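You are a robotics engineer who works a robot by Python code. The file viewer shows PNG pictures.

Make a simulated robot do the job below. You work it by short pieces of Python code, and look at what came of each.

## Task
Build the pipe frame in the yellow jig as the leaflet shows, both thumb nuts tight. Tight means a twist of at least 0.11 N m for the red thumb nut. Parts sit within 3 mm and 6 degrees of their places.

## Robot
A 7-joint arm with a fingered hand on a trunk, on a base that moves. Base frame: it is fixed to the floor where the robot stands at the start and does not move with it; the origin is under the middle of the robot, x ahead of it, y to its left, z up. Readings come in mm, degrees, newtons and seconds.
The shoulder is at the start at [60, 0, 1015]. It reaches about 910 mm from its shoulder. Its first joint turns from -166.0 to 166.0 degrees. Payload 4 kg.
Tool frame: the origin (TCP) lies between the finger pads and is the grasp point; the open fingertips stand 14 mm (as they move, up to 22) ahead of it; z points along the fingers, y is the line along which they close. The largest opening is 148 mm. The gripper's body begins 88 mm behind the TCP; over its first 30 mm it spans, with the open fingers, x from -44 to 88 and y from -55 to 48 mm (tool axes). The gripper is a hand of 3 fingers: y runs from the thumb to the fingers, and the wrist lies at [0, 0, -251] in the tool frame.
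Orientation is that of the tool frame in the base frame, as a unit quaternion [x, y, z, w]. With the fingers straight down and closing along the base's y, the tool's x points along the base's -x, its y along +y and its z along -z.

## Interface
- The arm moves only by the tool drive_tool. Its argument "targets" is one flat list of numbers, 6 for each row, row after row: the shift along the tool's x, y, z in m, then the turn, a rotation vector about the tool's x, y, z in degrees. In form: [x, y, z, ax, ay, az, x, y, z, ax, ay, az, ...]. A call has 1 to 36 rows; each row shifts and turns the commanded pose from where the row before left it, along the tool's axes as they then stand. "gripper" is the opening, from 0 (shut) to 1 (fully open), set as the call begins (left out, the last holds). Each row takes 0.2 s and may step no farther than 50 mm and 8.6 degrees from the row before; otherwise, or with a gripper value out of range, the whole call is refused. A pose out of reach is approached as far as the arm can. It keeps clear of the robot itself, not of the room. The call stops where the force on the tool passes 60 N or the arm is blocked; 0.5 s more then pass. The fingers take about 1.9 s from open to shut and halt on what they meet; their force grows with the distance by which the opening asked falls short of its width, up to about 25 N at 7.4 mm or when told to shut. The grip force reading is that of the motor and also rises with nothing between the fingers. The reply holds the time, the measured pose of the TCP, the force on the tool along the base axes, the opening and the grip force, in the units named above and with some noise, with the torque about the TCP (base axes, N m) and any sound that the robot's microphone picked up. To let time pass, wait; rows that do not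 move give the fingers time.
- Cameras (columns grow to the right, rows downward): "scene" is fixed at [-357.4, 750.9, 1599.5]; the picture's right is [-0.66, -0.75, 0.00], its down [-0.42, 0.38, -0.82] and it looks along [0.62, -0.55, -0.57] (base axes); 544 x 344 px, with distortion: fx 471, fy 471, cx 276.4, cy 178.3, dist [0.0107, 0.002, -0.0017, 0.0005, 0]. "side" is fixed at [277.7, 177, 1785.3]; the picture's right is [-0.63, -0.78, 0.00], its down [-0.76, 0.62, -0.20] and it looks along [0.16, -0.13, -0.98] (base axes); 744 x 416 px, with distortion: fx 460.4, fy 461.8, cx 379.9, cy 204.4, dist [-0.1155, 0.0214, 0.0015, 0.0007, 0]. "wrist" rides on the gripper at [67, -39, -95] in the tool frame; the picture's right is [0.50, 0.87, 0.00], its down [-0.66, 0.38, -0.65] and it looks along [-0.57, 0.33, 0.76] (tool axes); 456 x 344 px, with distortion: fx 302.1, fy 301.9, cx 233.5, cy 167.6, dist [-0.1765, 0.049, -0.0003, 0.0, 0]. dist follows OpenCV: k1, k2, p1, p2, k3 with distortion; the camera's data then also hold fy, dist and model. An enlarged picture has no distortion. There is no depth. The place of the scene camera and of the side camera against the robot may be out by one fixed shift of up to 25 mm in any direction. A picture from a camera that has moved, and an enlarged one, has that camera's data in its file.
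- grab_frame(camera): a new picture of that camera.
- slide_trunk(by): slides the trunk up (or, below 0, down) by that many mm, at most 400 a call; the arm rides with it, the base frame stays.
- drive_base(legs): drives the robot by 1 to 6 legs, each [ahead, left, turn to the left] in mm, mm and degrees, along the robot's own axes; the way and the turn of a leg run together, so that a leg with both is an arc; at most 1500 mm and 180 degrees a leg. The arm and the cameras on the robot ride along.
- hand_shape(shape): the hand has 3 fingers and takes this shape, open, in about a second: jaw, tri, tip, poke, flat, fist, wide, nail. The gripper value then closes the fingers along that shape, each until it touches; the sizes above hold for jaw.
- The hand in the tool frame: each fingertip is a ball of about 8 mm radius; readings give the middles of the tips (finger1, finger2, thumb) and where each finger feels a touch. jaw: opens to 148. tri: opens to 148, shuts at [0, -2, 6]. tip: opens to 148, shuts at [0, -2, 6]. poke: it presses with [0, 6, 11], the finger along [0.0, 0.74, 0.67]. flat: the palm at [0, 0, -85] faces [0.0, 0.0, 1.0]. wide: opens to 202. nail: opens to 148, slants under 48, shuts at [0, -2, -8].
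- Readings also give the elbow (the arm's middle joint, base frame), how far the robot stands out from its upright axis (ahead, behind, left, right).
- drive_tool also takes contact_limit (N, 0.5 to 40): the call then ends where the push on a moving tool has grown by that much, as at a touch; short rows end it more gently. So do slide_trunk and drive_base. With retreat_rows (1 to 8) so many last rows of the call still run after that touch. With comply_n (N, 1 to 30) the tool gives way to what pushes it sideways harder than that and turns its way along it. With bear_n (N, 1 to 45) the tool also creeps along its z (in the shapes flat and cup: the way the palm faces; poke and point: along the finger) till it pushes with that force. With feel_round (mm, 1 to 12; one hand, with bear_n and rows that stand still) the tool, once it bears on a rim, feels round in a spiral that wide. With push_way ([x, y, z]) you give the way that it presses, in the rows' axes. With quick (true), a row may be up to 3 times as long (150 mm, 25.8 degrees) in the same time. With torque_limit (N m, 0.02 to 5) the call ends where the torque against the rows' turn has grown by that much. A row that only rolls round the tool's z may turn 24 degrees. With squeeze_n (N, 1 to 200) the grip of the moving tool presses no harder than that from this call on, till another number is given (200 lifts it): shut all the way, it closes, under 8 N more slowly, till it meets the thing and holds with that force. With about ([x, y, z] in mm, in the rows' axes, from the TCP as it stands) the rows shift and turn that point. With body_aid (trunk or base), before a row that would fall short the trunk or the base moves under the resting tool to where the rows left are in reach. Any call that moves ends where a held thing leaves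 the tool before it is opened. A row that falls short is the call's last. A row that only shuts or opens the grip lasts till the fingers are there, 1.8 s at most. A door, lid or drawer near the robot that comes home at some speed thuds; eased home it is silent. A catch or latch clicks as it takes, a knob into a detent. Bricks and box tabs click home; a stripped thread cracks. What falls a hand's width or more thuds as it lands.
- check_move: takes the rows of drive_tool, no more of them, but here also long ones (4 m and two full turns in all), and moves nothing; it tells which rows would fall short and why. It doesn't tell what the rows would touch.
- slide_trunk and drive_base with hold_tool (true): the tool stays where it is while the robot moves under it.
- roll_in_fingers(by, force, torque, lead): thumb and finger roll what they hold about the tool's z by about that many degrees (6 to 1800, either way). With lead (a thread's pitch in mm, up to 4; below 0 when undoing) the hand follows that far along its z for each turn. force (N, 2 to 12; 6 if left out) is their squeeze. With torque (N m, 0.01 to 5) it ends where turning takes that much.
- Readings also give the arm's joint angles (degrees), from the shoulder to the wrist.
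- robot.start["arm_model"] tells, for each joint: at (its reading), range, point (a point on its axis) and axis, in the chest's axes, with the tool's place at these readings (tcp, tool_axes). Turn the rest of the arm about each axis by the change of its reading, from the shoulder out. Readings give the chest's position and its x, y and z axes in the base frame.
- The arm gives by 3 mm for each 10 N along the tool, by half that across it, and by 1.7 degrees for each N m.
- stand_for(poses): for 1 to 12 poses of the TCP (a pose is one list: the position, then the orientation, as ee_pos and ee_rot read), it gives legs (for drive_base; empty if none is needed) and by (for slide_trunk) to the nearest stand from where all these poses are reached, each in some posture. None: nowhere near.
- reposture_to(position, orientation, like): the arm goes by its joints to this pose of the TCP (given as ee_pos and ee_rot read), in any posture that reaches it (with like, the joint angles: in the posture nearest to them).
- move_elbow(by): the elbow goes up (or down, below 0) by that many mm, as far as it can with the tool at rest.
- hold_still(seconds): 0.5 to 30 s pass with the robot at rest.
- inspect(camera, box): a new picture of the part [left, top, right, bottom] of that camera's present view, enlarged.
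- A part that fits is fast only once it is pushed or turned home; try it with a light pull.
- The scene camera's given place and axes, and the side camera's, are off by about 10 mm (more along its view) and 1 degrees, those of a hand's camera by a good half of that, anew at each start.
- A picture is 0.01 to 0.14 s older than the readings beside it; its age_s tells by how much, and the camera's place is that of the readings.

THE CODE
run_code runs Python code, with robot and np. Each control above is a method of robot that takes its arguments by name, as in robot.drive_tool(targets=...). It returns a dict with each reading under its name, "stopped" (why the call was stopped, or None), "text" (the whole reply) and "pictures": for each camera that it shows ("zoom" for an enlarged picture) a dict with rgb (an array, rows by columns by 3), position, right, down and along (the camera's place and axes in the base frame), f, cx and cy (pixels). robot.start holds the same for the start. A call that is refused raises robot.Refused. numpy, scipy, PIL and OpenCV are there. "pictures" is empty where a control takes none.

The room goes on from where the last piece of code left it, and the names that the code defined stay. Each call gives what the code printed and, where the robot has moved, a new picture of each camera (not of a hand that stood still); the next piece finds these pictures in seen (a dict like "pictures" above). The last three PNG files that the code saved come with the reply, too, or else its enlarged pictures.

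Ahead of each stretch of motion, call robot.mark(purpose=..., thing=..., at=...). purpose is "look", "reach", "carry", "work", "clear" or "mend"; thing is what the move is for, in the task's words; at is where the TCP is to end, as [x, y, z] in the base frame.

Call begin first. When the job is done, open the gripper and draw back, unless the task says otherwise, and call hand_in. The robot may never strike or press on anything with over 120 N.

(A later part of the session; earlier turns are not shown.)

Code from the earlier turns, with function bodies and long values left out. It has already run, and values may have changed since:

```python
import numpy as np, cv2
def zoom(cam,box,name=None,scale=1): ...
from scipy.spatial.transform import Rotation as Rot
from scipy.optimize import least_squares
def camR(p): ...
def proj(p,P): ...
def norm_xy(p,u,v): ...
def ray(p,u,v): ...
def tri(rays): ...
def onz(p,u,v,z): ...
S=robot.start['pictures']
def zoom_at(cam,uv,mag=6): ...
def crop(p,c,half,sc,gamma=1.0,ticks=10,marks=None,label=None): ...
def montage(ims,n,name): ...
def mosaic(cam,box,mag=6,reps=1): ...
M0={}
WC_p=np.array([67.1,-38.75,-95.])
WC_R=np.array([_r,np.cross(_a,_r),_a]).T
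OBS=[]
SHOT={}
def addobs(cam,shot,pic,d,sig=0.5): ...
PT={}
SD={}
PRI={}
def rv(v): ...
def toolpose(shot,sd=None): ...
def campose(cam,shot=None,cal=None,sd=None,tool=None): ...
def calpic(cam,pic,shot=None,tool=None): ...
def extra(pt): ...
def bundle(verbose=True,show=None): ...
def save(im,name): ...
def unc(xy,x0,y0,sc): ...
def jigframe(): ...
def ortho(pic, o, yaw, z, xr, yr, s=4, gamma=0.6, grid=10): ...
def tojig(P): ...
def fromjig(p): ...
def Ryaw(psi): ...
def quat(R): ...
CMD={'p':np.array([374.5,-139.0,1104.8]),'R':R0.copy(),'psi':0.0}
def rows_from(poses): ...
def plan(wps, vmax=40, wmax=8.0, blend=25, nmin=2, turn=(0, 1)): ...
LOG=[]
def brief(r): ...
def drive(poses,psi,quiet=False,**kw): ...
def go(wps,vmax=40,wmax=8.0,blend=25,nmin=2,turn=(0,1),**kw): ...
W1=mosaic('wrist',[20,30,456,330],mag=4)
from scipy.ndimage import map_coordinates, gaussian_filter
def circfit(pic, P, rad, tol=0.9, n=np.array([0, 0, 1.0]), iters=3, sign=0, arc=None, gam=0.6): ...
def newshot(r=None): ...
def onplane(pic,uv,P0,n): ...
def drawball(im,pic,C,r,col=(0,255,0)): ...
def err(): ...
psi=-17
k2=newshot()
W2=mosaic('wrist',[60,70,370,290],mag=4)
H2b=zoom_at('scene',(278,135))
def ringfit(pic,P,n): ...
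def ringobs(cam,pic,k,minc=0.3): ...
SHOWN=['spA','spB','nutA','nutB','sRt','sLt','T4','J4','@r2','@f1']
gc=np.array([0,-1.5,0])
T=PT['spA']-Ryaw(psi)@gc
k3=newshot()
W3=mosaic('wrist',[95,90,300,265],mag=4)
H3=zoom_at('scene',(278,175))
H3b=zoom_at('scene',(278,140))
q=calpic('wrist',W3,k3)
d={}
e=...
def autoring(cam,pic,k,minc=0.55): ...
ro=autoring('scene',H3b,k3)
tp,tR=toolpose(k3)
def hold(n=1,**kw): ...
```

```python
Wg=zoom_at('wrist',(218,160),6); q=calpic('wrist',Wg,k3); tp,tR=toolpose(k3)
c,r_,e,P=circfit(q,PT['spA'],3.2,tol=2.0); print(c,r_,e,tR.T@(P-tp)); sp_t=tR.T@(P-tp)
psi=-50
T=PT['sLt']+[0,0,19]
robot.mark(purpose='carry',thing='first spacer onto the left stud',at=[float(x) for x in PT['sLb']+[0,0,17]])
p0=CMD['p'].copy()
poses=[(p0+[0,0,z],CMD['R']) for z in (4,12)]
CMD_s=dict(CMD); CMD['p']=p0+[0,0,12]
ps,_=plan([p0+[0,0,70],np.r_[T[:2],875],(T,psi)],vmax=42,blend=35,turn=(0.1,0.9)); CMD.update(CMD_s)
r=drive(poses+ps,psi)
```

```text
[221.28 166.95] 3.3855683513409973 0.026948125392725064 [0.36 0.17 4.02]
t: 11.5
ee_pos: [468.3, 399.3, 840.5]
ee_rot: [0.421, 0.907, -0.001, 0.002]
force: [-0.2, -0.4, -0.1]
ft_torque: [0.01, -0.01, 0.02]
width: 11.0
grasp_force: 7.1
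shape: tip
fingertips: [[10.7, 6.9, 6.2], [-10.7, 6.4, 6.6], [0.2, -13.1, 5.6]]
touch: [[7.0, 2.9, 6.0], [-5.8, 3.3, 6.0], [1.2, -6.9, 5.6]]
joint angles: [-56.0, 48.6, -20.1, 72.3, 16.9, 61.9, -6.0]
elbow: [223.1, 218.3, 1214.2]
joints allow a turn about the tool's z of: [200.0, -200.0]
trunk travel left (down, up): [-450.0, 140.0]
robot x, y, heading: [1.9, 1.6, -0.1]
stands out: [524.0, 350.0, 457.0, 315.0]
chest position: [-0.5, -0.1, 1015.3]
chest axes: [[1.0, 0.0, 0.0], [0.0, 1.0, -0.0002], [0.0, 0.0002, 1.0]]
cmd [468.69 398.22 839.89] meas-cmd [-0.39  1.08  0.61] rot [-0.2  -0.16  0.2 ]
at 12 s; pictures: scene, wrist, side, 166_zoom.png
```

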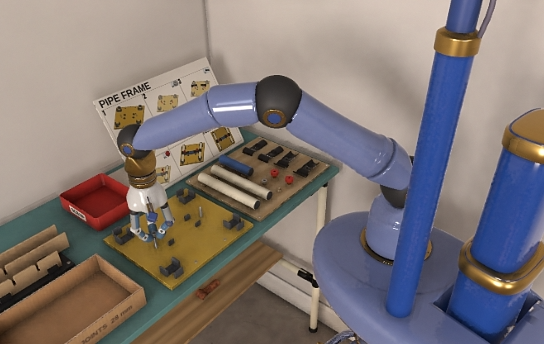

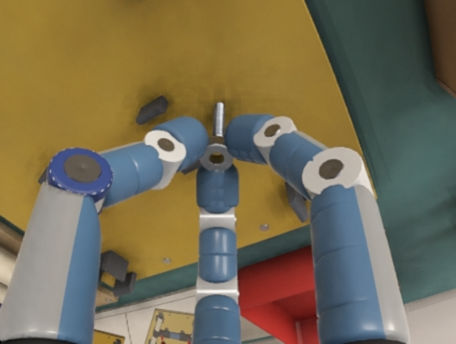

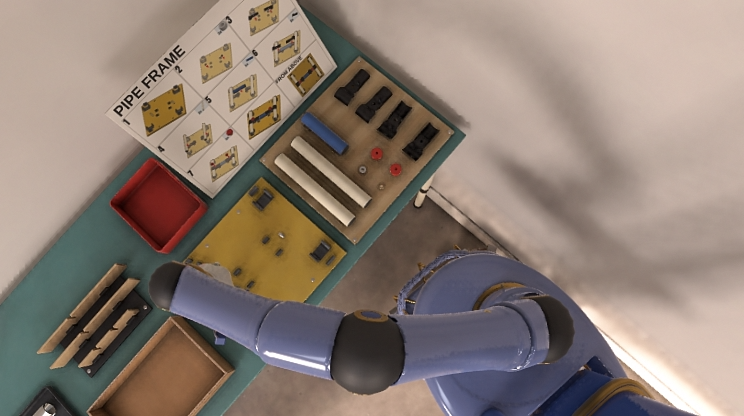

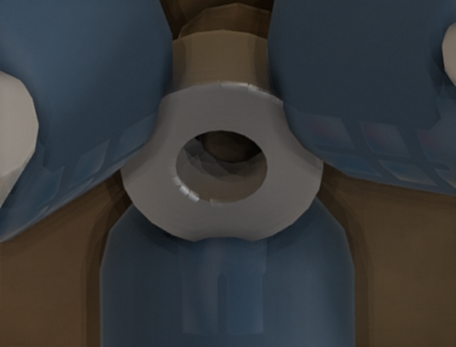

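```python
k4=newshot()
W4=mosaic('wrist',[90,70,320,300],mag=4); Z4=zoom_at('wrist',(218,135),4.5)
H4=zoom_at('scene',(152,232)); H4b=zoom_at('scene',(145,185))
q=calpic('wrist',W4,k4); d={}
for n,rad in [('J1',3.9),('J2',3.9)]:
    c,r_,e,P=circfit(q,PT[n],rad,tol=2.0); print(n,c,r_,e,P-PT[n]); d[n]=tuple(c)+(0.7,)
ro=autoring('scene',H4b,k4); print(ro,ringobs('scene',H4b,k4))
tp,tR=toolpose(k4)
qz=calpic('wrist',Z4,k4)
c,r_,e,P=circfit(qz,tp+tR@sp_t,3.3,tol=1.0); print('held',c,r_,e,tR.T@(P-tp))
save(W4['rgb'],'a.png'); save(cv2.resize(H4['rgb'],None,fx=2,fy=2,interpolation=cv2.INTER_CUBIC),'b.png')
mk=np.r_[proj(qz,[PT['sLb'],PT['sLt']]),[c]]; print(mk)
montage([crop(Z4,np.array([228,172]),170,3,0.7,marks=mk,ticks=10),np.vstack([crop(H4b,uv,18,6,marks=uv,label=k) for k,uv in ro.items()]+[crop(W4,np.array(uv[:2]),18,6,marks=uv[:2],label=k) for k,uv in d.items()])],2,'c.png')
```

```text
J1 [334.5  768.14] 3.9826113122952687 0.08512900834777892 [1.49 0.61 0.  ]
J2 [716.43 633.46] 3.9432611598997394 0.08131484597677452 [1.12 1.13 0.  ]
{'@r3': array([238.73, 186.56]), '@r4': array([320.33, 163.6 ])} {'@r3': array([234.45, 187.39]), '@r4': array([315.72, 164.25])}
held [223.05 279.24] 3.323939985078937 0.047442023214639084 [0.51 0.   4.02]
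[[225.49  48.26]
 [217.18 196.27]
 [223.05 279.24]]
at 12 s; pictures: a.png, b.png
```

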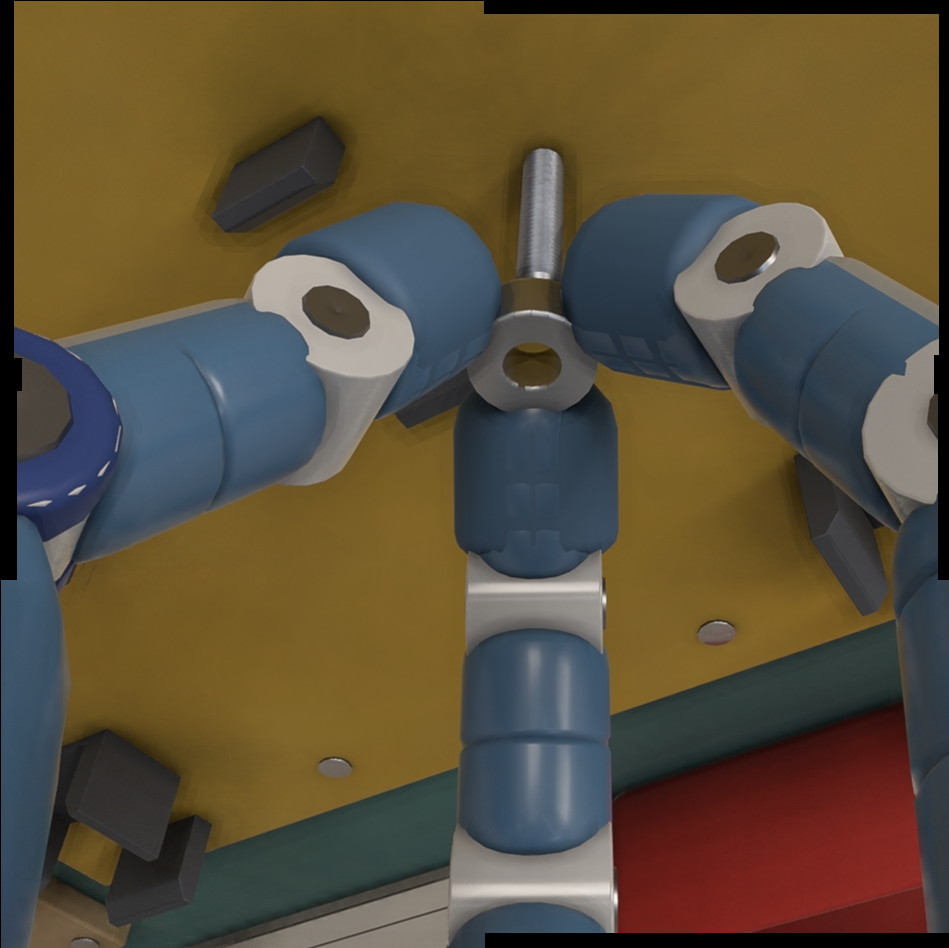

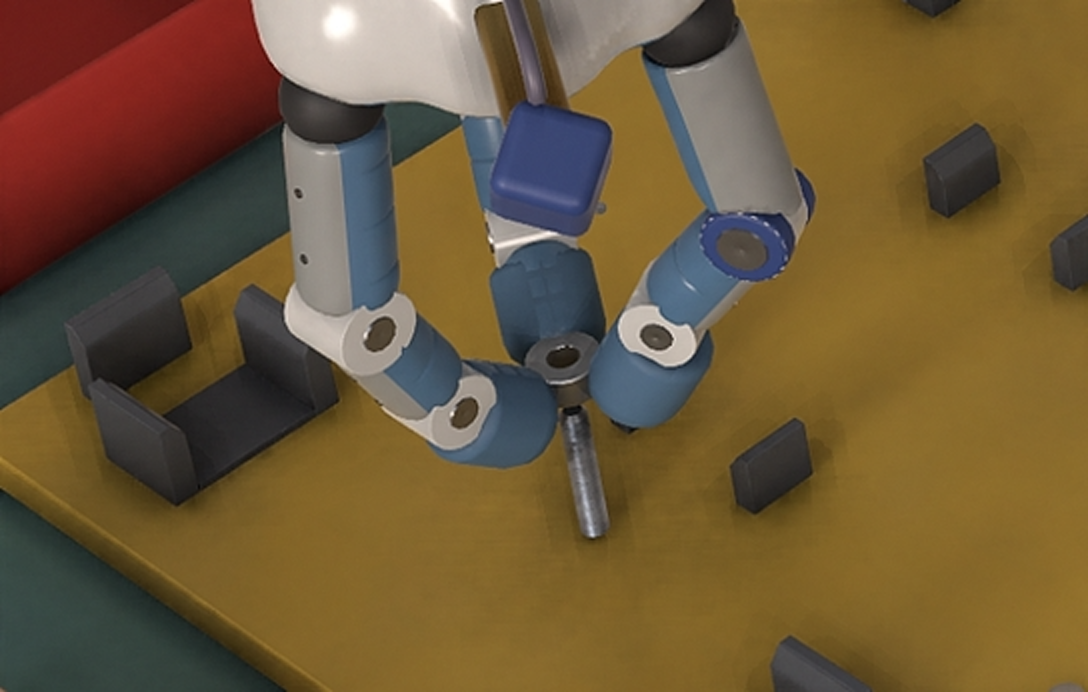

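```python
def edgefit(model,x0,prior,win=(6,4,3,2),sig=0.4,gam=0.6,verbose=True):
    # model(x) -> list of (pic, uv (n,2), normal (n,2)[, sign]); prior = sigmas of x about x0
    x0=np.array(x0,float); x=x0.copy(); prior=np.array(prior,float); cache={}
    for w in win:
        tg=[]
        for it in model(x):
            pic,uv,nr=it[:3]; sg=it[3] if len(it)>3 else 0
            key=id(pic['rgb'])
            if key not in cache: cache[key]=gaussian_filter((pic['rgb']/255.)**gam,(0.7,0.7,0))
            img=cache[key]; s=np.arange(-w-.5,w+.51,0.125); Q=uv[:,None,:]+nr[:,None,:]*s[None,:,None]
            v=np.stack([map_coordinates(img[...,c],[Q[...,1].ravel(),Q[...,0].ravel()],order=3 if False else 1,mode='nearest').reshape(Q.shape[:2]) for c in range(3)],-1)
            dv=v[:,8:]-v[:,:-8]; g=np.linalg.norm(dv,axis=2) if sg==0 else sg*dv.sum(2)/1.7
            g=gaussian_filter(g,(0,2)); j=np.argmax(g,1); gm=g.max(1); off=s[4:-4][j]
            ok=(j>0)&(j<g.shape[1]-1)&(gm>0.008)
            tg.append((uv+nr*off[:,None],nr,ok*np.clip(gm/0.03,0,1)))
        def res(x):
            return np.concatenate([((it[1]-t[0])*t[1]).sum(1)*t[2]/sig for it,t in zip(model(x),tg)]+[(x-x0)/prior])
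        s_=least_squares(res,x,loss='cauchy',f_scale=1.5 if w<4 else 4,x_scale=prior); x=s_.x
    cov=np.linalg.pinv(s_.jac.T@s_.jac)
    if verbose: print('fit',x,'+-',np.sqrt(np.diag(cov)),'med',np.median(np.abs(s_.fun))*sig)
    return x
def curve(pic,P,sign=0):
    uv=proj(pic,P); t=np.gradient(uv,axis=0); t/=np.linalg.norm(t,axis=1)[:,None]+1e-12
    return (pic,uv,np.c_[t[:,1],-t[:,0]],sign)
def circ(C,R,rad,a0,a1,n=30,ref=None):
    # angles count from the direction toward ref (camera)
    z=R[:,2]; e1=ref-C; e1=e1-z*(e1@z); e1/=np.linalg.norm(e1); e2=np.cross(z,e1)
    t=np.radians(np.linspace(a0,a1,n)); return C+rad*(np.outer(np.cos(t),e1)+np.outer(np.sin(t),e2))
def cylsil(pic,A,B,rad,n=25):
    ax=(B-A)/np.linalg.norm(B-A); v=pic['position']-A; v=v-ax*(v@ax); D=np.linalg.norm(v); v/=D; l=np.cross(ax,v); c=rad/D; out=[]
    for s in (1,-1): out.append(curve(pic,A+np.outer(np.linspace(0,1,n),B-A)+rad*(c*v+s*np.sqrt(1-c*c)*l)))
    return out
def overlay(items,pic,box=None,sc=3,gamma=0.7):
    l,t,r_,b=box or (0,0,pic['rgb'].shape[1],pic['rgb'].shape[0])
    im=cv2.resize(pic['rgb'][t:b,l:r_],None,fx=sc,fy=sc,interpolation=cv2.INTER_CUBIC); im=(255*(im/255.)**gamma).astype(np.uint8)
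    for it in items:
        if it[0]['rgb'] is pic['rgb']:
            for u in it[1]: cv2.circle(im,(int(((u[0]-l)*sc+(sc-1)/2)*16),int(((u[1]-t)*sc+(sc-1)/2)*16)),14,(0,255,0),-1,cv2.LINE_AA,4)
    return im
def studmodel(q,n,h0=2,h1=24):
    def m(x):
        B=PT[n]+[x[0],x[1],0]
        return cylsil(q,B+[0,0,h0],B+[0,0,h1],x[2])+[curve(q,circ(B,np.eye(3),x[2],-70,70,15,q['position']))]
    return m
m1=studmodel(qz,'sLb'); xs=edgefit(m1,[1.2,0.9,2.95],[3,3,0.2])
def spmodel(q,C0):
    def m(x):
        R=rv([x[3],x[4],0]); C=C0+x[:3]; o=q['position']; B=C-R[:,2]*x[7]
        return [curve(q,circ(C,R,x[5],0,355,50,o)),curve(q,circ(C,R,x[6],-30,30,15,o)),curve(q,circ(C,R,x[6],85,150,15,o)),curve(q,circ(C,R,x[6],-150,-85,15,o)),curve(q,circ(B,R,x[6],-22,22,15,o)),curve(q,circ(B,R,x[5],150,210,15,o))]
    return m
m2=spmodel(qz,tp+tR@sp_t); xp=edgefit(m2,[0,0,0,0,0,3.3,7.43,7.3],[2,2,2,4,4,0.1,0.02,1])
save(overlay(m1(xs)+m2(xp),qz,(120,0,330,344),3),'a.png')
montage([crop(H4b,uv,18,6,marks=uv,label=k) for k,uv in ro.items()]+[crop(W4,np.array(uv[:2]),18,6,marks=uv[:2],label=k) for k,uv in d.items()]+[crop(H4,np.array([282,180]),27,8,0.6)],5,'b.png')
```

```text
fit [0.81 1.1  2.95] +- [0.02 0.01 0.01] med 0.1232737201926978
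fit [-1.25  0.44  1.31 -1.61 -1.6   3.2   7.43  6.57] +- [0.31 0.13 0.4  0.23 0.34 0.02 0.02 0.09] med 0.28976920694665365
at 12 s; pictures: a.png
```

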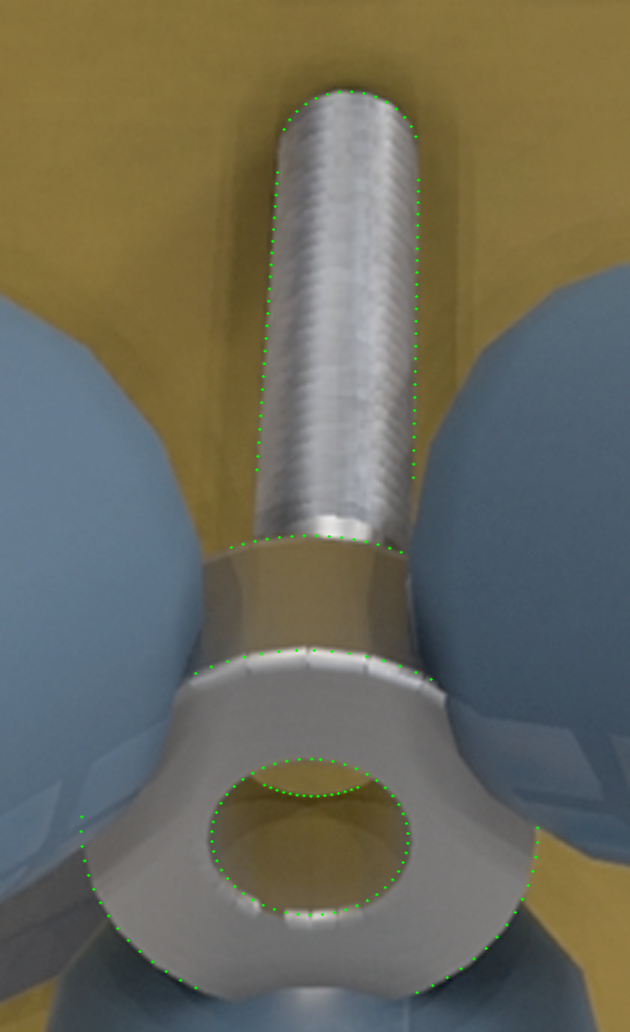

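View /workdir/runs/start0/b.png

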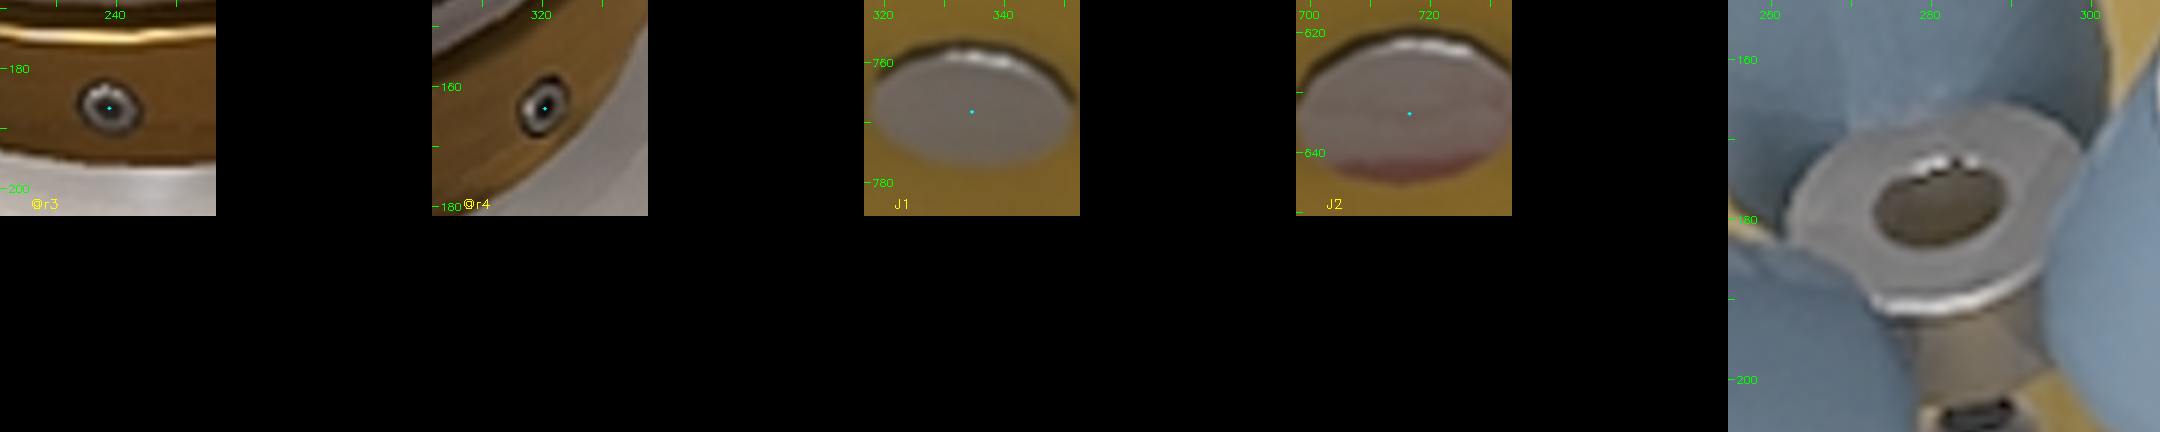

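```python
addobs('wrist',k4,W4,d); addobs('scene',k4,H4b,ro)
addobs('wrist',k4,Z4,{'sLb':tuple(proj(qz,PT['sLb']+[xs[0],xs[1],0])[0])+(1.0,),'@spA':tuple(proj(qz,tp+tR@sp_t+xp[:3])[0])+(0.5,)})
addobs('scene',k4,H4,{'@spA':(281.1,178.1,0.4)})
class DS(dict):
    def get(self,k,d=None): return dict.get(self,k,(0.9,0.15))
SHSIG=DS()
bundle(2,show=SHOWN+['@spA','sLb']); JO,JY=jigframe()
tp,tR=toolpose(k4); qz=calpic('wrist',Z4,k4)
m1=studmodel(qz,'sLb'); xs=edgefit(m1,[0,0,2.95],[3,3,0.2])
C0=tp+tR@PT['@spA']; m2=spmodel(qz,C0); xp=edgefit(m2,[0,0,0,0,0,3.24,7.5,6.6],[2,2,2,4,4,0.1,0.02,1])
print('spacer top',C0,C0+xp[:3],'stud',PT['sLt'],'tool',tp,'cmd',CMD['p'])
```

```text
rms 0.3590106659329087
side [-14.14  -8.   -15.67   0.1    0.18   0.17] +- [1.16 1.15 2.2  0.07 0.07 0.1 ]
scene [ -6.19  -7.31 -15.09   0.12   0.13  -0.05] +- [2.13 2.16 2.14 0.06 0.05 0.11]
wrist [ 8.55  1.82 -3.25 -0.78  0.43 -0.18] +- [0.42 0.38 1.31 0.1  0.08 0.1 ]
shot 0 [ 0.04  0.09  0.09 -0.03 -0.02 -0.07]
shot 1 [ 0.16  0.05 -0.01  0.07  0.    0.  ]
shot 2 [ 0.42  0.04  0.21  0.04 -0.05  0.06]
shot 3 [-0.49  0.43 -0.04  0.04  0.05 -0.01]
shot 4 [-0.1  -0.6  -0.17  0.08  0.06 -0.02]
@f1 [71.36 41.01  7.  ] +- [0.51 0.46 1.34]
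@r2 [  17.93   23.87 -151.89] +- [0.14 0.15 1.28]
@spA [ 0.87 -0.17  3.75] +- [0.94 0.56 1.61]
J4 [363.91 353.76 789.23] +- [0.73 0.84 1.4 ]
T4 [392.74 133.16 787.27] +- [0.55 0.6  1.36]
nutA [453.91 -29.91 807.62] +- [0.58 0.58 1.35]
nutB [507.87 -20.36 807.63] +- [0.6  0.58 1.35]
sLb [469.2  398.89 788.9 ] +- [0.77 0.86 1.43]
sLt [469.19 398.88 820.79] +- [0.77 0.87 1.42]
sRt [495.59 249.67 820.79] +- [0.66 0.69 1.41]
spA [445.8   16.16 800.43] +- [0.55 0.55 1.36]
spB [499.82  25.67 800.42] +- [0.57 0.56 1.36]
fit [ 0.   -0.01  2.95] +- [0.02 0.01 0.01] med 0.12539549148352536
fit [-0.27  0.11  0.35 -1.43 -1.38  3.22  7.5   6.58] +- [0.31 0.13 0.41 0.23 0.34 0.02 0.02 0.09] med 0.23965912138592993
spacer top [467.52 399.24 836.57] [467.25 399.36 836.92] stud [469.19 398.88 820.79] tool [468.2  398.7  840.33] cmd [468.69 398.22 839.89]
at 12 s; pictures: none, as the robot has not moved
```

```python
def short(r):
    print('stopped',r['stopped'],'| pos',r['ee_pos'],'cmd',CMD['p'],'| F',r.get('mean force',r['force']),'| w',r['width'],'g',r['grasp_force'],'| tips',r['fingertips'],'touch',r.get('touch'))
    known=('t:','ee_pos','ee_rot','force','mean force','ft_torque','width','grasp_force','shape','fingertips','touch','joint','elbow','trunk','robot x','stands','chest')
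    for l in r['text'].split('\n'):
        if not l.startswith(known): print('   >',l)
def step(dp,n=2,dpsi=0,**kw):
    p0=CMD['p'].copy(); ps0=CMD['psi']; dp=np.array(dp,float)
    r=drive([(p0+dp*(i+1)/n,rv([0,0,dpsi*(i+1)/n])@CMD['R']) for i in range(n)],ps0+dpsi,quiet=True,**kw); short(r); return r
r=step([1.6,-0.25,-7.0],2)
def meas_spacer(stud,name,h1=20):
    k=newshot(); Z=zoom_at('wrist',(218,138),4.5); q=calpic('wrist',Z,k); tp,tR=toolpose(k)
    m1=studmodel(q,stud,2,h1); xs=edgefit(m1,[0,0,2.95],[3,3,0.2],win=(12,8,4,3,2))
    C0=tp+tR@PT[name]; m2=spmodel(q,C0); xp=edgefit(m2,[0,0,0,0,0,3.22,7.5,6.58],[.4,.4,.4,4,4,0.1,0.02,.2])
    bot=C0+xp[:3]-rv([xp[3],xp[4],0])[:,2]*6.58; st=PT[stud]+[xs[0],xs[1],31.9]
    print('stud tip - spacer bottom',st-bot)
    save(overlay(m1(xs)+m2(xp),q,(120,0,330,344),3),'a.png'); return st-bot
dlt=meas_spacer('sLb','@spA')
```

```text
stopped None | pos [469.2, 398.0, 831.3] cmd [470.29 397.97 832.89] | F [0.3, 0.3, -0.1] | w 11.0 g 6.8 | tips [[11.2, 6.0, 6.3], [-10.7, 6.4, 6.6], [0.2, -13.1, 5.6]] touch [[6.4, 2.8, 6.4], [-6.6, 1.9, 6.5], [0.9, -6.7, 6.1]]
fit [-1.14  1.26  2.93] +- [0.02 0.01 0.01] med 0.1254764998159074
fit [-0.06 -0.09  0.1  -1.41 -1.71  3.22  7.5   6.66] +- [0.19 0.08 0.24 0.21 0.26 0.01 0.02 0.06] med 0.2454434767182627
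stud tip - spacer bottom [-0.59  1.86 -0.28]
at 12 s; pictures: scene, wrist, side, a.png
```

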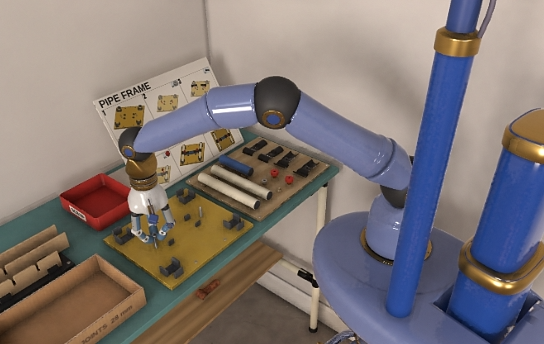

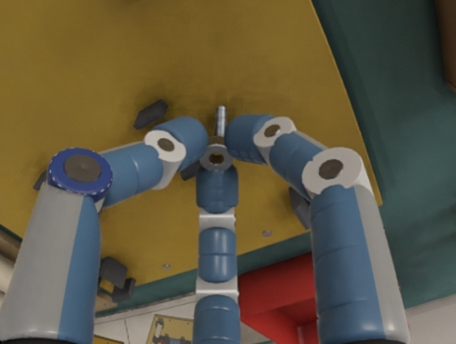

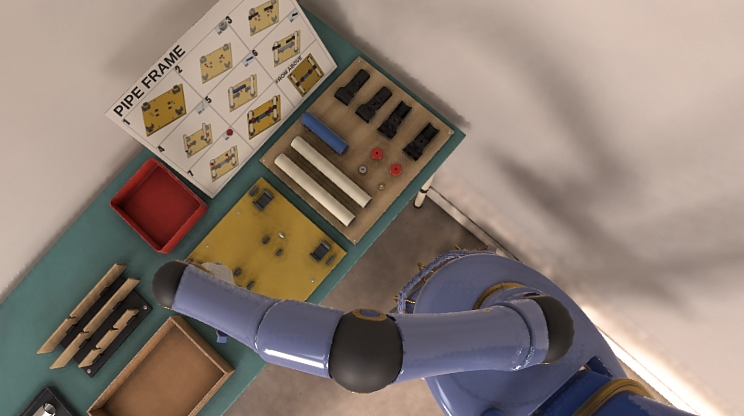

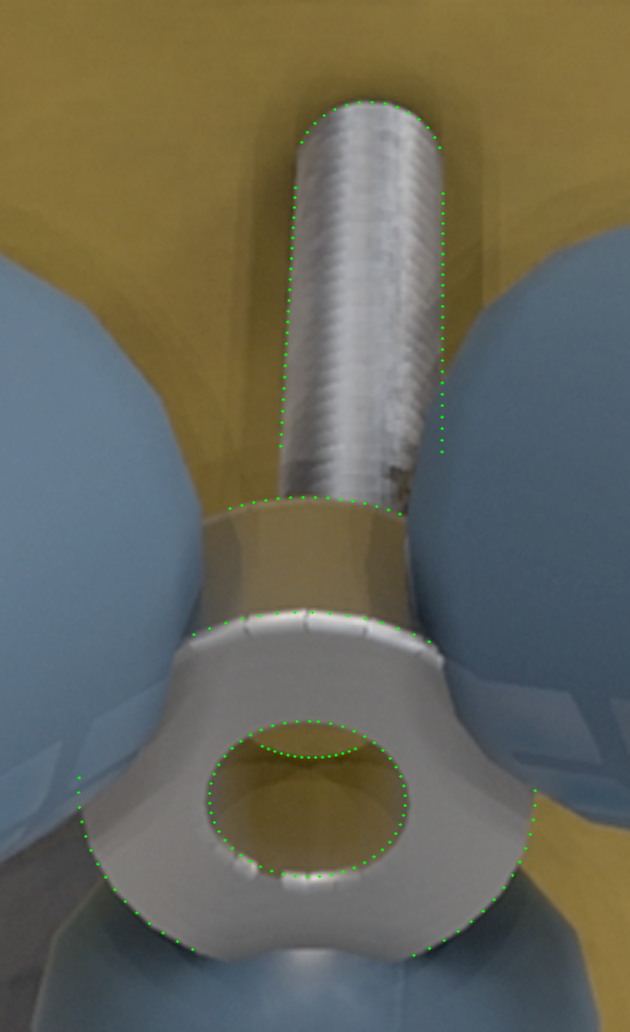

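```python
k5=max(SHOT)
W5=mosaic('wrist',[110,80,300,285],mag=4); H5=zoom_at('scene',(152,232)); H5b=zoom_at('scene',(145,188))
q=calpic('wrist',W5,k5); d={}
for n,rad in [('J1',3.9),('J2',3.9)]:
    c,r_,e,P=circfit(q,PT[n],rad,tol=2.5); print(n,c,r_,e,P-PT[n]); d[n]=tuple(c)+(0.7,)
m1=studmodel(q,'sLb',2,18); xs=edgefit(m1,[-1.1,1.2,2.95],[3,3,0.2])
d['sLb']=tuple(proj(q,PT['sLb']+[xs[0],xs[1],0])[0])+(0.7,)
ro=autoring('scene',H5b,k5); print(ro,ringobs('scene',H5b,k5))
tp,tR=toolpose(k5); qq=calpic('scene',H5); c,r_,e,P=circfit(qq,tp+tR@PT['@spA'],3.25,tol=1.5); print(c,r_,e)
addobs('wrist',k5,W5,d); addobs('scene',k5,H5b,ro); addobs('scene',k5,H5,{'@spA':tuple(c)+(0.4,)})
bundle(2,show=['@spA','sLb'])
CP={0:M0['wrist'],1:W1,2:W2,3:W3,4:W4,5:W5}
for k,p in CP.items():
    R=camR(p)@WC_R.T; t=p['position']-R@WC_p; tp,tR=toolpose(k)
    print(k,'vis-ee',tp-SHOT[k][0],'vis-cam',tp-t,'rot vis-cam',np.degrees(Rot.from_matrix(tR@R.T).as_rotvec()))
tp,tR=toolpose(k5); print('spacer top',tp+tR@PT['@spA'],'stud',PT['sLt'])
save(crop(H5,np.array([282,205]),60,8,0.6,marks=c),'b.png')
```

```text
J1 [240.9  749.95] 3.955793940017735 0.08683423815165336 [-1.97  2.1   0.  ]
J2 [635.19 613.78] 3.9087221552445954 0.0803607440080274 [-2.04  1.36  0.  ]
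fit [-1.16  1.25  2.92] +- [0.02 0.01 0.01] med 0.12498293224449492
{'@r3': array([252.07, 196.02]), '@r4': array([333.84, 179.36])} {'@r3': array([243.83, 186.94]), '@r4': array([324.44, 163.87])}
[286.04 194.07] 4.295223539649243 0.18412641837197152
rms 0.7693102635556074
side [-14.02  -8.27 -14.52   0.15   0.21   0.21] +- [1.11 1.12 2.04 0.07 0.07 0.1 ]
scene [ -7.22  -7.28 -14.14   0.15   0.12  -0.01] +- [1.92 1.91 2.04 0.05 0.05 0.1 ]
wrist [ 8.61  2.3  -3.6  -0.79  0.45 -0.17] +- [0.39 0.36 1.31 0.1  0.08 0.09]
shot 0 [ 0.19 -0.02  0.37 -0.02 -0.01 -0.02]
shot 1 [0.21 0.2  0.24 0.04 0.   0.04]
shot 2 [0.31 0.19 0.36 0.02 0.01 0.06]
shot 3 [-0.61  0.58  0.11  0.02  0.12 -0.01]
shot 4 [-1.01  0.05  0.5   0.08  0.14 -0.  ]
shot 5 [ 0.91 -1.08 -2.6   0.01 -1.3  -0.11]
@spA [1.17 0.22 3.12] +- [0.91 0.54 1.58]
sLb [468.86 399.92 789.15] +- [0.72 0.71 1.43]
out ('side', 0, '@r3') [ 2.52 -0.83]
out ('scene', 5, '@r4') [ -1.08 -11.23]
0 vis-ee [ 0.19 -0.02  0.37] vis-cam [-0.42  2.14  1.98] rot vis-cam [0.05 0.02 0.04]
1 vis-ee [0.21 0.2  0.24] vis-cam [0.62 0.96 1.89] rot vis-cam [-0.07 -0.07  0.04]
2 vis-ee [0.31 0.19 0.36] vis-cam [0.16 0.56 2.34] rot vis-cam [ 0.07 -0.11 -0.05]
3 vis-ee [-0.61  0.58  0.11] vis-cam [-1.05  0.52  3.03] rot vis-cam [-0.06 -0.1  -0.12]
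4 vis-ee [-1.01  0.05  0.5 ] vis-cam [-0.74  0.83  3.42] rot vis-cam [-0.06 -0.06  0.04]
5 vis-ee [ 0.91 -1.08 -2.6 ] vis-cam [ 0.45 -1.33 -1.16] rot vis-cam [-0.09 -1.53 -0.1 ]
spacer top [469.61 397.95 825.57] stud [468.85 399.88 821.25]
at 12 s; pictures: b.png
```

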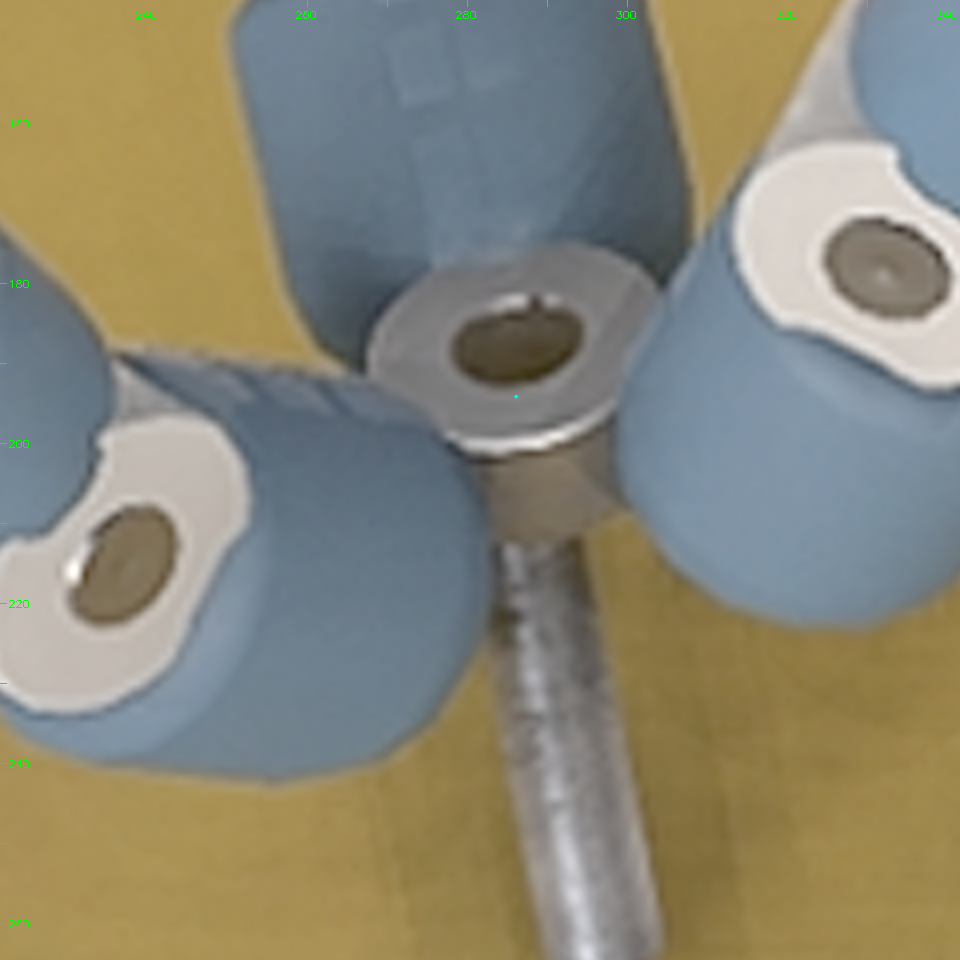

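```python
SD[k5]=np.zeros(6)
print(H4['cx'],H4['cy'],H5['cx'],H5['cy'],H4b['cy'],H5b['cy'])
montage([crop(H5b,np.array([245,185]),30,8),crop(H5b,np.array([325,162]),30,8),crop(H4b,np.array([245,185]),30,8),crop(H4b,np.array([325,162]),30,8)],2,'a.png')
save(W5['rgb'],'b.png')
```

```text
1012.5 -147.6 1012.5 -147.6 132.6 114.5
at 12 s; pictures: a.png, b.png
```

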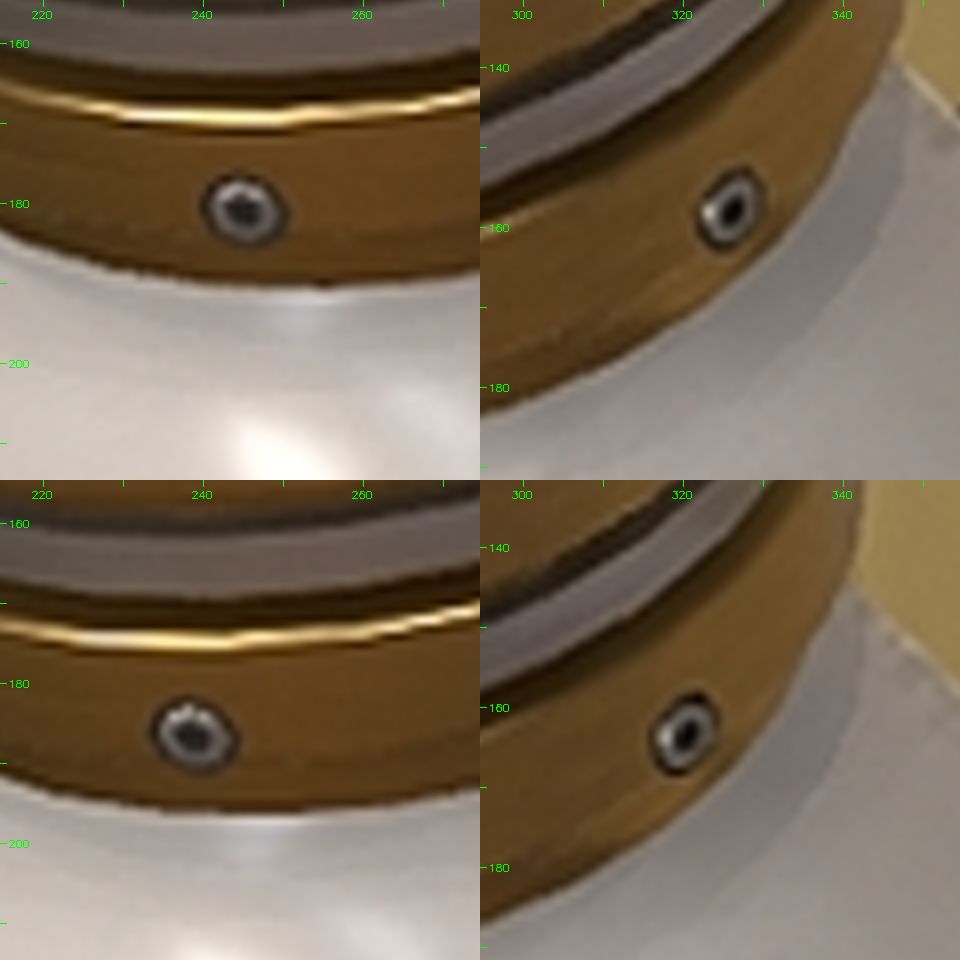

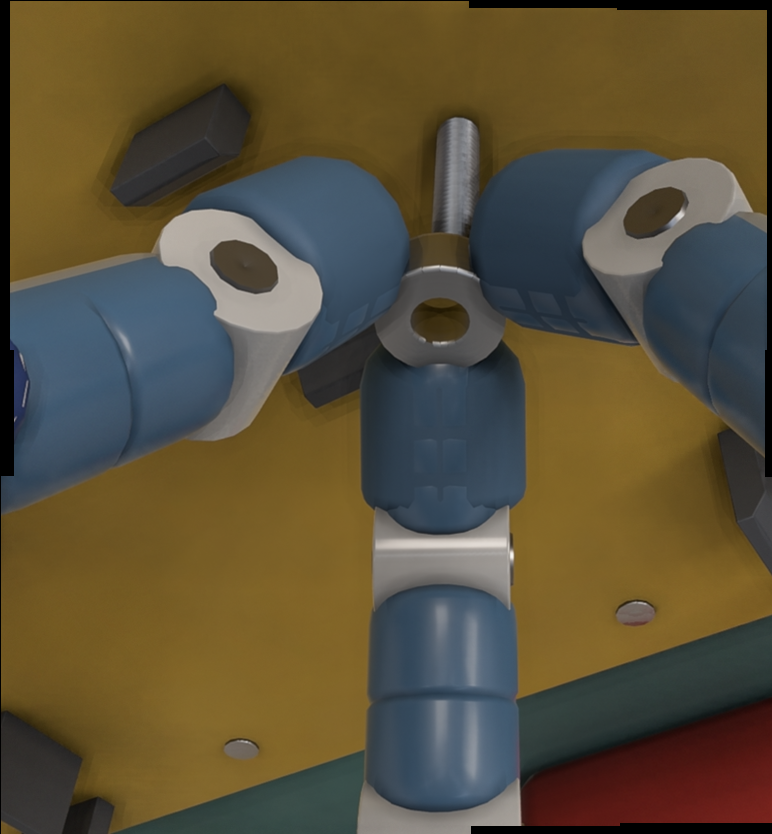

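```python
addobs('scene',k5,H5b,{'@r3':(245.1,180.9),'@r4':(326.0,157.8)}); addobs('scene',k5,H5,{'@spA':(286.3,187.5,0.4)})
class DS(dict):
    def get(self,k,d=None): return dict.get(self,k,(1.2,0.15))
SHSIG=DS()
bundle(2,show=['@spA','sLb'])
for k,p in CP.items():
    R=camR(p)@WC_R.T; t=p['position']-R@WC_p; tp,tR=toolpose(k)
    print(k,'vis',tp,'vis-ee',tp-SHOT[k][0],'vis-cam',tp-t,'rot vis-cam',np.degrees(Rot.from_matrix(tR@R.T).as_rotvec()))
tp,tR=toolpose(k5); print('spacer top',tp+tR@PT['@spA'],'stud',PT['sLt'],'cmd',CMD['p'])
for r in LOG: print(r['t'],r['ee_pos'],r['joint angles'],r['chest position'])
```

```text
rms 0.3664215883136643
side [-14.36  -7.47 -15.47   0.08   0.18   0.19] +- [1.17 1.19 2.34 0.07 0.07 0.1 ]
scene [ -6.84  -6.72 -15.15   0.1    0.14  -0.03] +- [2.2  2.15 2.24 0.06 0.05 0.1 ]
wrist [ 8.56  1.68 -3.28 -0.78  0.44 -0.19] +- [0.39 0.35 1.31 0.1  0.08 0.1 ]
shot 0 [-0.01  0.2   0.08 -0.05 -0.03 -0.06]
shot 1 [ 0.1   0.18 -0.23  0.06  0.    0.01]
shot 2 [ 0.38  0.18 -0.01  0.03 -0.07  0.06]
shot 3 [-0.55  0.56 -0.25  0.03  0.04 -0.  ]
shot 4 [-0.15 -0.32 -0.62  0.07  0.02 -0.  ]
shot 5 [ 0.3  -0.74  1.29  0.08  0.12  0.01]
@spA [ 1.35 -0.53  3.12] +- [0.86 0.51 1.53]
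sLb [469.03 399.07 788.54] +- [0.77 0.84 1.46]
0 vis [ 374.39 -137.9  1104.58] vis-ee [-0.01  0.2   0.08] vis-cam [-0.61  2.35  1.69] rot vis-cam [ 0.03  0.01 -0.  ]
1 vis [443.1   13.38 864.57] vis-ee [ 0.1   0.18 -0.23] vis-cam [0.51 0.93 1.42] rot vis-cam [-0.05 -0.07  0.01]
2 vis [448.58  20.38 816.89] vis-ee [ 0.38  0.18 -0.01] vis-cam [0.23 0.55 1.96] rot vis-cam [ 0.08 -0.19 -0.05]
3 vis [446.45  15.16 804.35] vis-ee [-0.55  0.56 -0.25] vis-cam [-0.99  0.5   2.67] rot vis-cam [-0.05 -0.18 -0.12]
4 vis [468.15 398.98 839.88] vis-ee [-0.15 -0.32 -0.62] vis-cam [0.12 0.46 2.3 ] rot vis-cam [-0.07 -0.17  0.03]
5 vis [469.5  397.26 832.59] vis-ee [ 0.3  -0.74  1.29] vis-cam [-0.16 -1.    2.72] rot vis-cam [-0.02 -0.11  0.02]
spacer top [468.23 397.94 829.47] stud [469.01 399.07 820.44] cmd [470.29 397.97 832.89]
3.4 [443.0, 13.2, 864.8] [-15.4, 18.1, -15.4, 119.0, 6.8, 44.0, -104.2] [-0.6, -0.3, 1015.1]
5.1 [448.2, 20.2, 816.9] [-20.4, 25.3, -20.4, 120.0, 14.3, 37.1, -82.8] [-0.5, -0.2, 1015.4]
6.4 [447.0, 14.6, 804.6] [-18.9, 26.7, -19.5, 120.9, 15.2, 34.9, -84.4] [-0.5, -0.2, 1015.4]
7.9 [447.1, 14.7, 804.6] [-18.9, 26.7, -19.5, 120.9, 15.2, 34.9, -84.4] [-0.4, -0.2, 1015.3]
11.5 [468.3, 399.3, 840.5] [-56.0, 48.6, -20.1, 72.3, 16.9, 61.9, -6.0] [-0.5, -0.1, 1015.3]
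12.3 [469.2, 398.0, 831.3] [-55.7, 49.1, -19.9, 72.8, 17.0, 60.9, -6.3] [-0.4, -0.1, 1015.3]
at 12 s; pictures: none, as the robot has not moved
```

```python
def autoring(cam,pic,k,minc=0.5,rng=10):
    ro=ringobs(cam,pic,k,minc); out={}
    rgb=pic['rgb'].astype(float); sat=(rgb[...,0]-rgb[...,2])/(rgb.sum(2)/3+8)   # gold is saturated, the screw is grey
    A=gaussian_filter(sat,2.5)-gaussian_filter(sat,6)
    for n,uv in ro.items():
        c=np.round(uv).astype(int)
        if not(20<c[0]<sat.shape[1]-20 and 20<c[1]<sat.shape[0]-20): continue
        best=None; x,y=np.meshgrid(np.arange(-8,9),np.arange(-8,9)); rr=np.hypot(x,y); inn=rr<3.3; an=(rr>5.5)&(rr<7.5)
        for dx in range(-rng,rng+1):
            for dy in range(-rng,rng+1):
                s=sat[c[1]+dy-8:c[1]+dy+9,c[0]+dx-8:c[0]+dx+9]; v=np.percentile(s[an],25)-s[inn].mean()
                if best is None or v>best[0]: best=(v,c+[dx,dy])
        if best[0]<0.2: continue
        c=best[1].astype(float); x,y=np.meshgrid(np.arange(-8,8.1,.5),np.arange(-8,8.1,.5)); rr=np.hypot(x,y)
        for it in range(4):
            v=map_coordinates(sat,[y+c[1],x+c[0]],order=1); bg=np.median(v[(rr>6)&(rr<7.5)]); fg=np.median(v[rr<3])
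            w=np.clip((bg-v)/(bg-fg)*2-0.5,0,1)*(rr<6.3); c=c+[(w*x).sum()/w.sum(),(w*y).sum()/w.sum()]
        out[n]=c
    return out
print(autoring('scene',H5b,k5))
def unz(cam,P,k=None):  # pixel of a point in the unenlarged picture
    return proj(calpic(cam,S[cam],k),P)[0]
def posefit(k,obs,sp=1.0,sr=0.15):
    p,R=SHOT[k]
    def res(x):
        tool=(p+x[:3],rv(x[3:])@R); r=[]
        for o in obs:
            P=PT[o[2]]
            if o[2][0]=='@': P=tool[0]+tool[1]@P
            cp,cR=campose(o[0],tool=tool); X=(P-cp)@cR; r+=[(X[0]/X[2]-o[3])/o[5],(X[1]/X[2]-o[4])/o[5]]
        return np.r_[r,x[:3]/sp,x[3:]/sr]
    s=least_squares(res,np.zeros(6),loss='soft_l1',f_scale=2); SD[k]=s.x
    print('pose',p+s.x[:3],'d',s.x,'+-',np.sqrt(np.diag(np.linalg.inv(s.jac.T@s.jac)))[:3],'max res',np.abs(s.fun).max().round(1),'vis-cmd',p+s.x[:3]-CMD['p'])
def wzoom(P,k,mag=5):
    u=unz('wrist',P,k); X=(P-campose('wrist',k)[0])@campose('wrist',k)[1]
    if X[2]<10 or np.hypot(*X[:2])/X[2]>1.0 or not(6<u[0]<450 and 6<u[1]<338): return None
    return zoom_at('wrist',u,mag)
def locate(circles=(),studs=(),show=True,k=None,h1=18):
    k=k or newshot(); tp,tR=toolpose(k); ims=[]
    Hb=zoom_at('scene',unz('scene',tp+[0,0,150])); ro=autoring('scene',Hb,k); addobs('scene',k,Hb,ro)
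    ims+=[crop(Hb,uv,18,5,marks=uv,label=n) for n,uv in ro.items()]
    posefit(k,[o for o in OBS if o[1]==k]) if ro else None
    for n,rad in circles:
        Z=wzoom(PT[n],k)
        if Z is None: continue
        q=calpic('wrist',Z,k); c,r_,e,P=circfit(q,PT[n],rad,tol=2.0,iters=4)
        ok=abs(r_-rad)<0.3 and e<0.13
        if ok: addobs('wrist',k,Z,{n:tuple(c)+(0.8,)})
        ims.append(crop(Z,c,45,2,0.7,marks=c,label=n+('' if ok else ' no'),ticks=0))
    for n in studs:
        Z=wzoom(PT[n]+[0,0,5],k)
        if Z is None: continue
        q=calpic('wrist',Z,k); m1=studmodel(q,n,2,h1); xs=edgefit(m1,[0,0,2.94],[3,3,0.1],win=(14,8,4,3,2),verbose=False)
        c=proj(q,PT[n]+[xs[0],xs[1],0])[0]; ok=abs(xs[2]-2.94)<0.12
        if ok: addobs('wrist',k,Z,{n:tuple(c)+(0.8,)})
        ims.append(crop(Z,c,45,2,0.7,marks=np.vstack([it[1] for it in m1(xs)]),label=n+('' if ok else ' no'),ticks=0))
    posefit(k,[o for o in OBS if o[1]==k and o[2] in PT])
    if show and ims: montage(ims,8,'loc.png')
    return k
r=step([0.8,0.95,-1.2],2)
k=locate([('J1',3.95),('J2',3.95)],['sLb'])
tp,tR=toolpose(k); print('stud tip - spacer bottom',PT['sLt']-(tp+tR@PT['@spA']+[0.17,-0.16,-6.6]))
```

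```text
{'@r3': array([245.15, 181.06]), '@r4': array([325.94, 157.8 ])}
stopped None | pos [471.1, 398.6, 830.8] cmd [471.09 398.92 831.69] | F [-0.2, -0.3, 0.4] | w 11.0 g 7.0 | tips [[11.2, 6.0, 6.3], [-10.7, 6.4, 6.6], [0.2, -13.1, 5.6]] touch [[7.1, 2.7, 6.2], [-5.7, 2.9, 6.4], [1.5, -7.3, 5.8]]
pose [471.39 397.6  831.88] d [ 0.29 -1.    1.08  0.05  0.03  0.01] +- [0.84 0.51 0.66] max res 1.1 vis-cmd [ 0.3  -1.32  0.19]
pose [471.23 397.57 832.01] d [ 0.13 -1.03  1.21  0.01  0.03 -0.01] +- [0.16 0.09 0.17] max res 1.2 vis-cmd [ 0.14 -1.35  0.33]
stud tip - spacer bottom [-1.13  0.98 -1.86]
at 13 s; pictures: scene, wrist, side, loc.png
```

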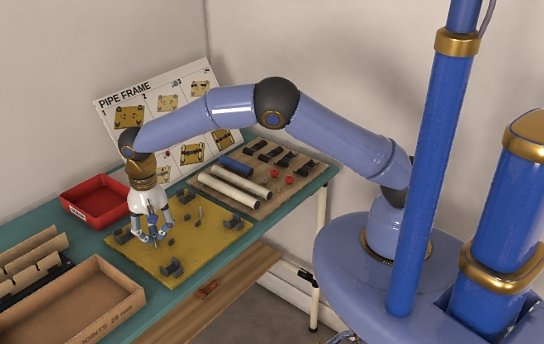

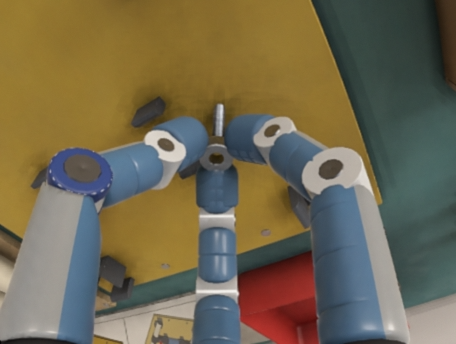

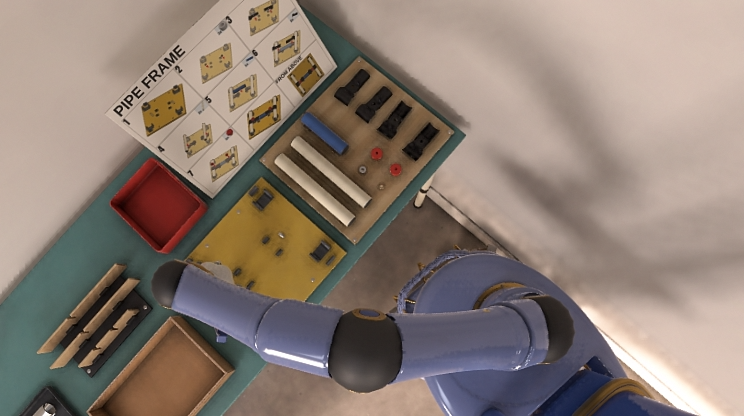

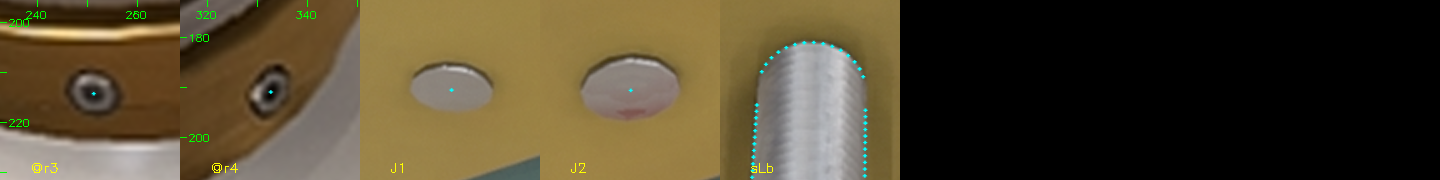

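```python
def steps(dps,**kw):
    p=CMD['p'].copy(); poses=[]
    for dp in dps: p=p+np.array(dp,float); poses.append((p,CMD['R']))
    r=drive(poses,CMD['psi'],quiet=True,**kw); short(r); return r
print(last['joint angles'])
r=steps([[-0.45,0.4,-0.3],[-0.45,0.4,-0.5],[0,0,-1],[0,0,-1],[0,0,-1.5],[0,0,-1.5]],contact_limit=2.5)
print(last['joint angles'])
k=locate([('J1',3.95),('J2',3.95)],['sLb'],h1=14)
tp,tR=toolpose(k); print('stud tip - spacer bottom',PT['sLt']-(tp+tR@PT['@spA']+[0.17,-0.16,-6.6]))
save(cv2.resize(zoom_at('wrist',(218,140),4.5)['rgb'],None,fx=2,fy=2,interpolation=cv2.INTER_CUBIC),'a.png')
```

```text
[-55.5, 49.3, -19.8, 72.3, 17.0, 61.1, -6.3]
stopped None | pos [468.9, 397.9, 825.6] cmd [470.19 399.72 825.89] | F [-0.2, 0.6, 0.1] | w 13.1 g 7.5 | tips [[11.4, 5.9, 5.1], [-10.7, 6.4, 6.6], [-0.6, -13.0, 4.4]] touch [[6.6, 2.9, 4.3], [-6.1, 4.4, 4.6], [1.7, -7.1, 5.7]]
[-55.6, 49.7, -19.6, 72.9, 17.1, 60.2, -6.3]
pose [469.16 397.94 825.89] d [ 0.26  0.04  0.29 -0.01  0.02  0.  ] +- [0.79 0.48 0.62] max res 0.3 vis-cmd [-1.03 -1.78  0.01]
pose [469.35 398.03 825.54] d [ 0.45  0.13 -0.06  0.08  0.09  0.  ] +- [0.16 0.09 0.17] max res 0.6 vis-cmd [-0.84 -1.7  -0.35]
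stud tip - spacer bottom [0.76 0.52 4.62]
at 14 s; pictures: scene, wrist, side, loc.png, a.png
```

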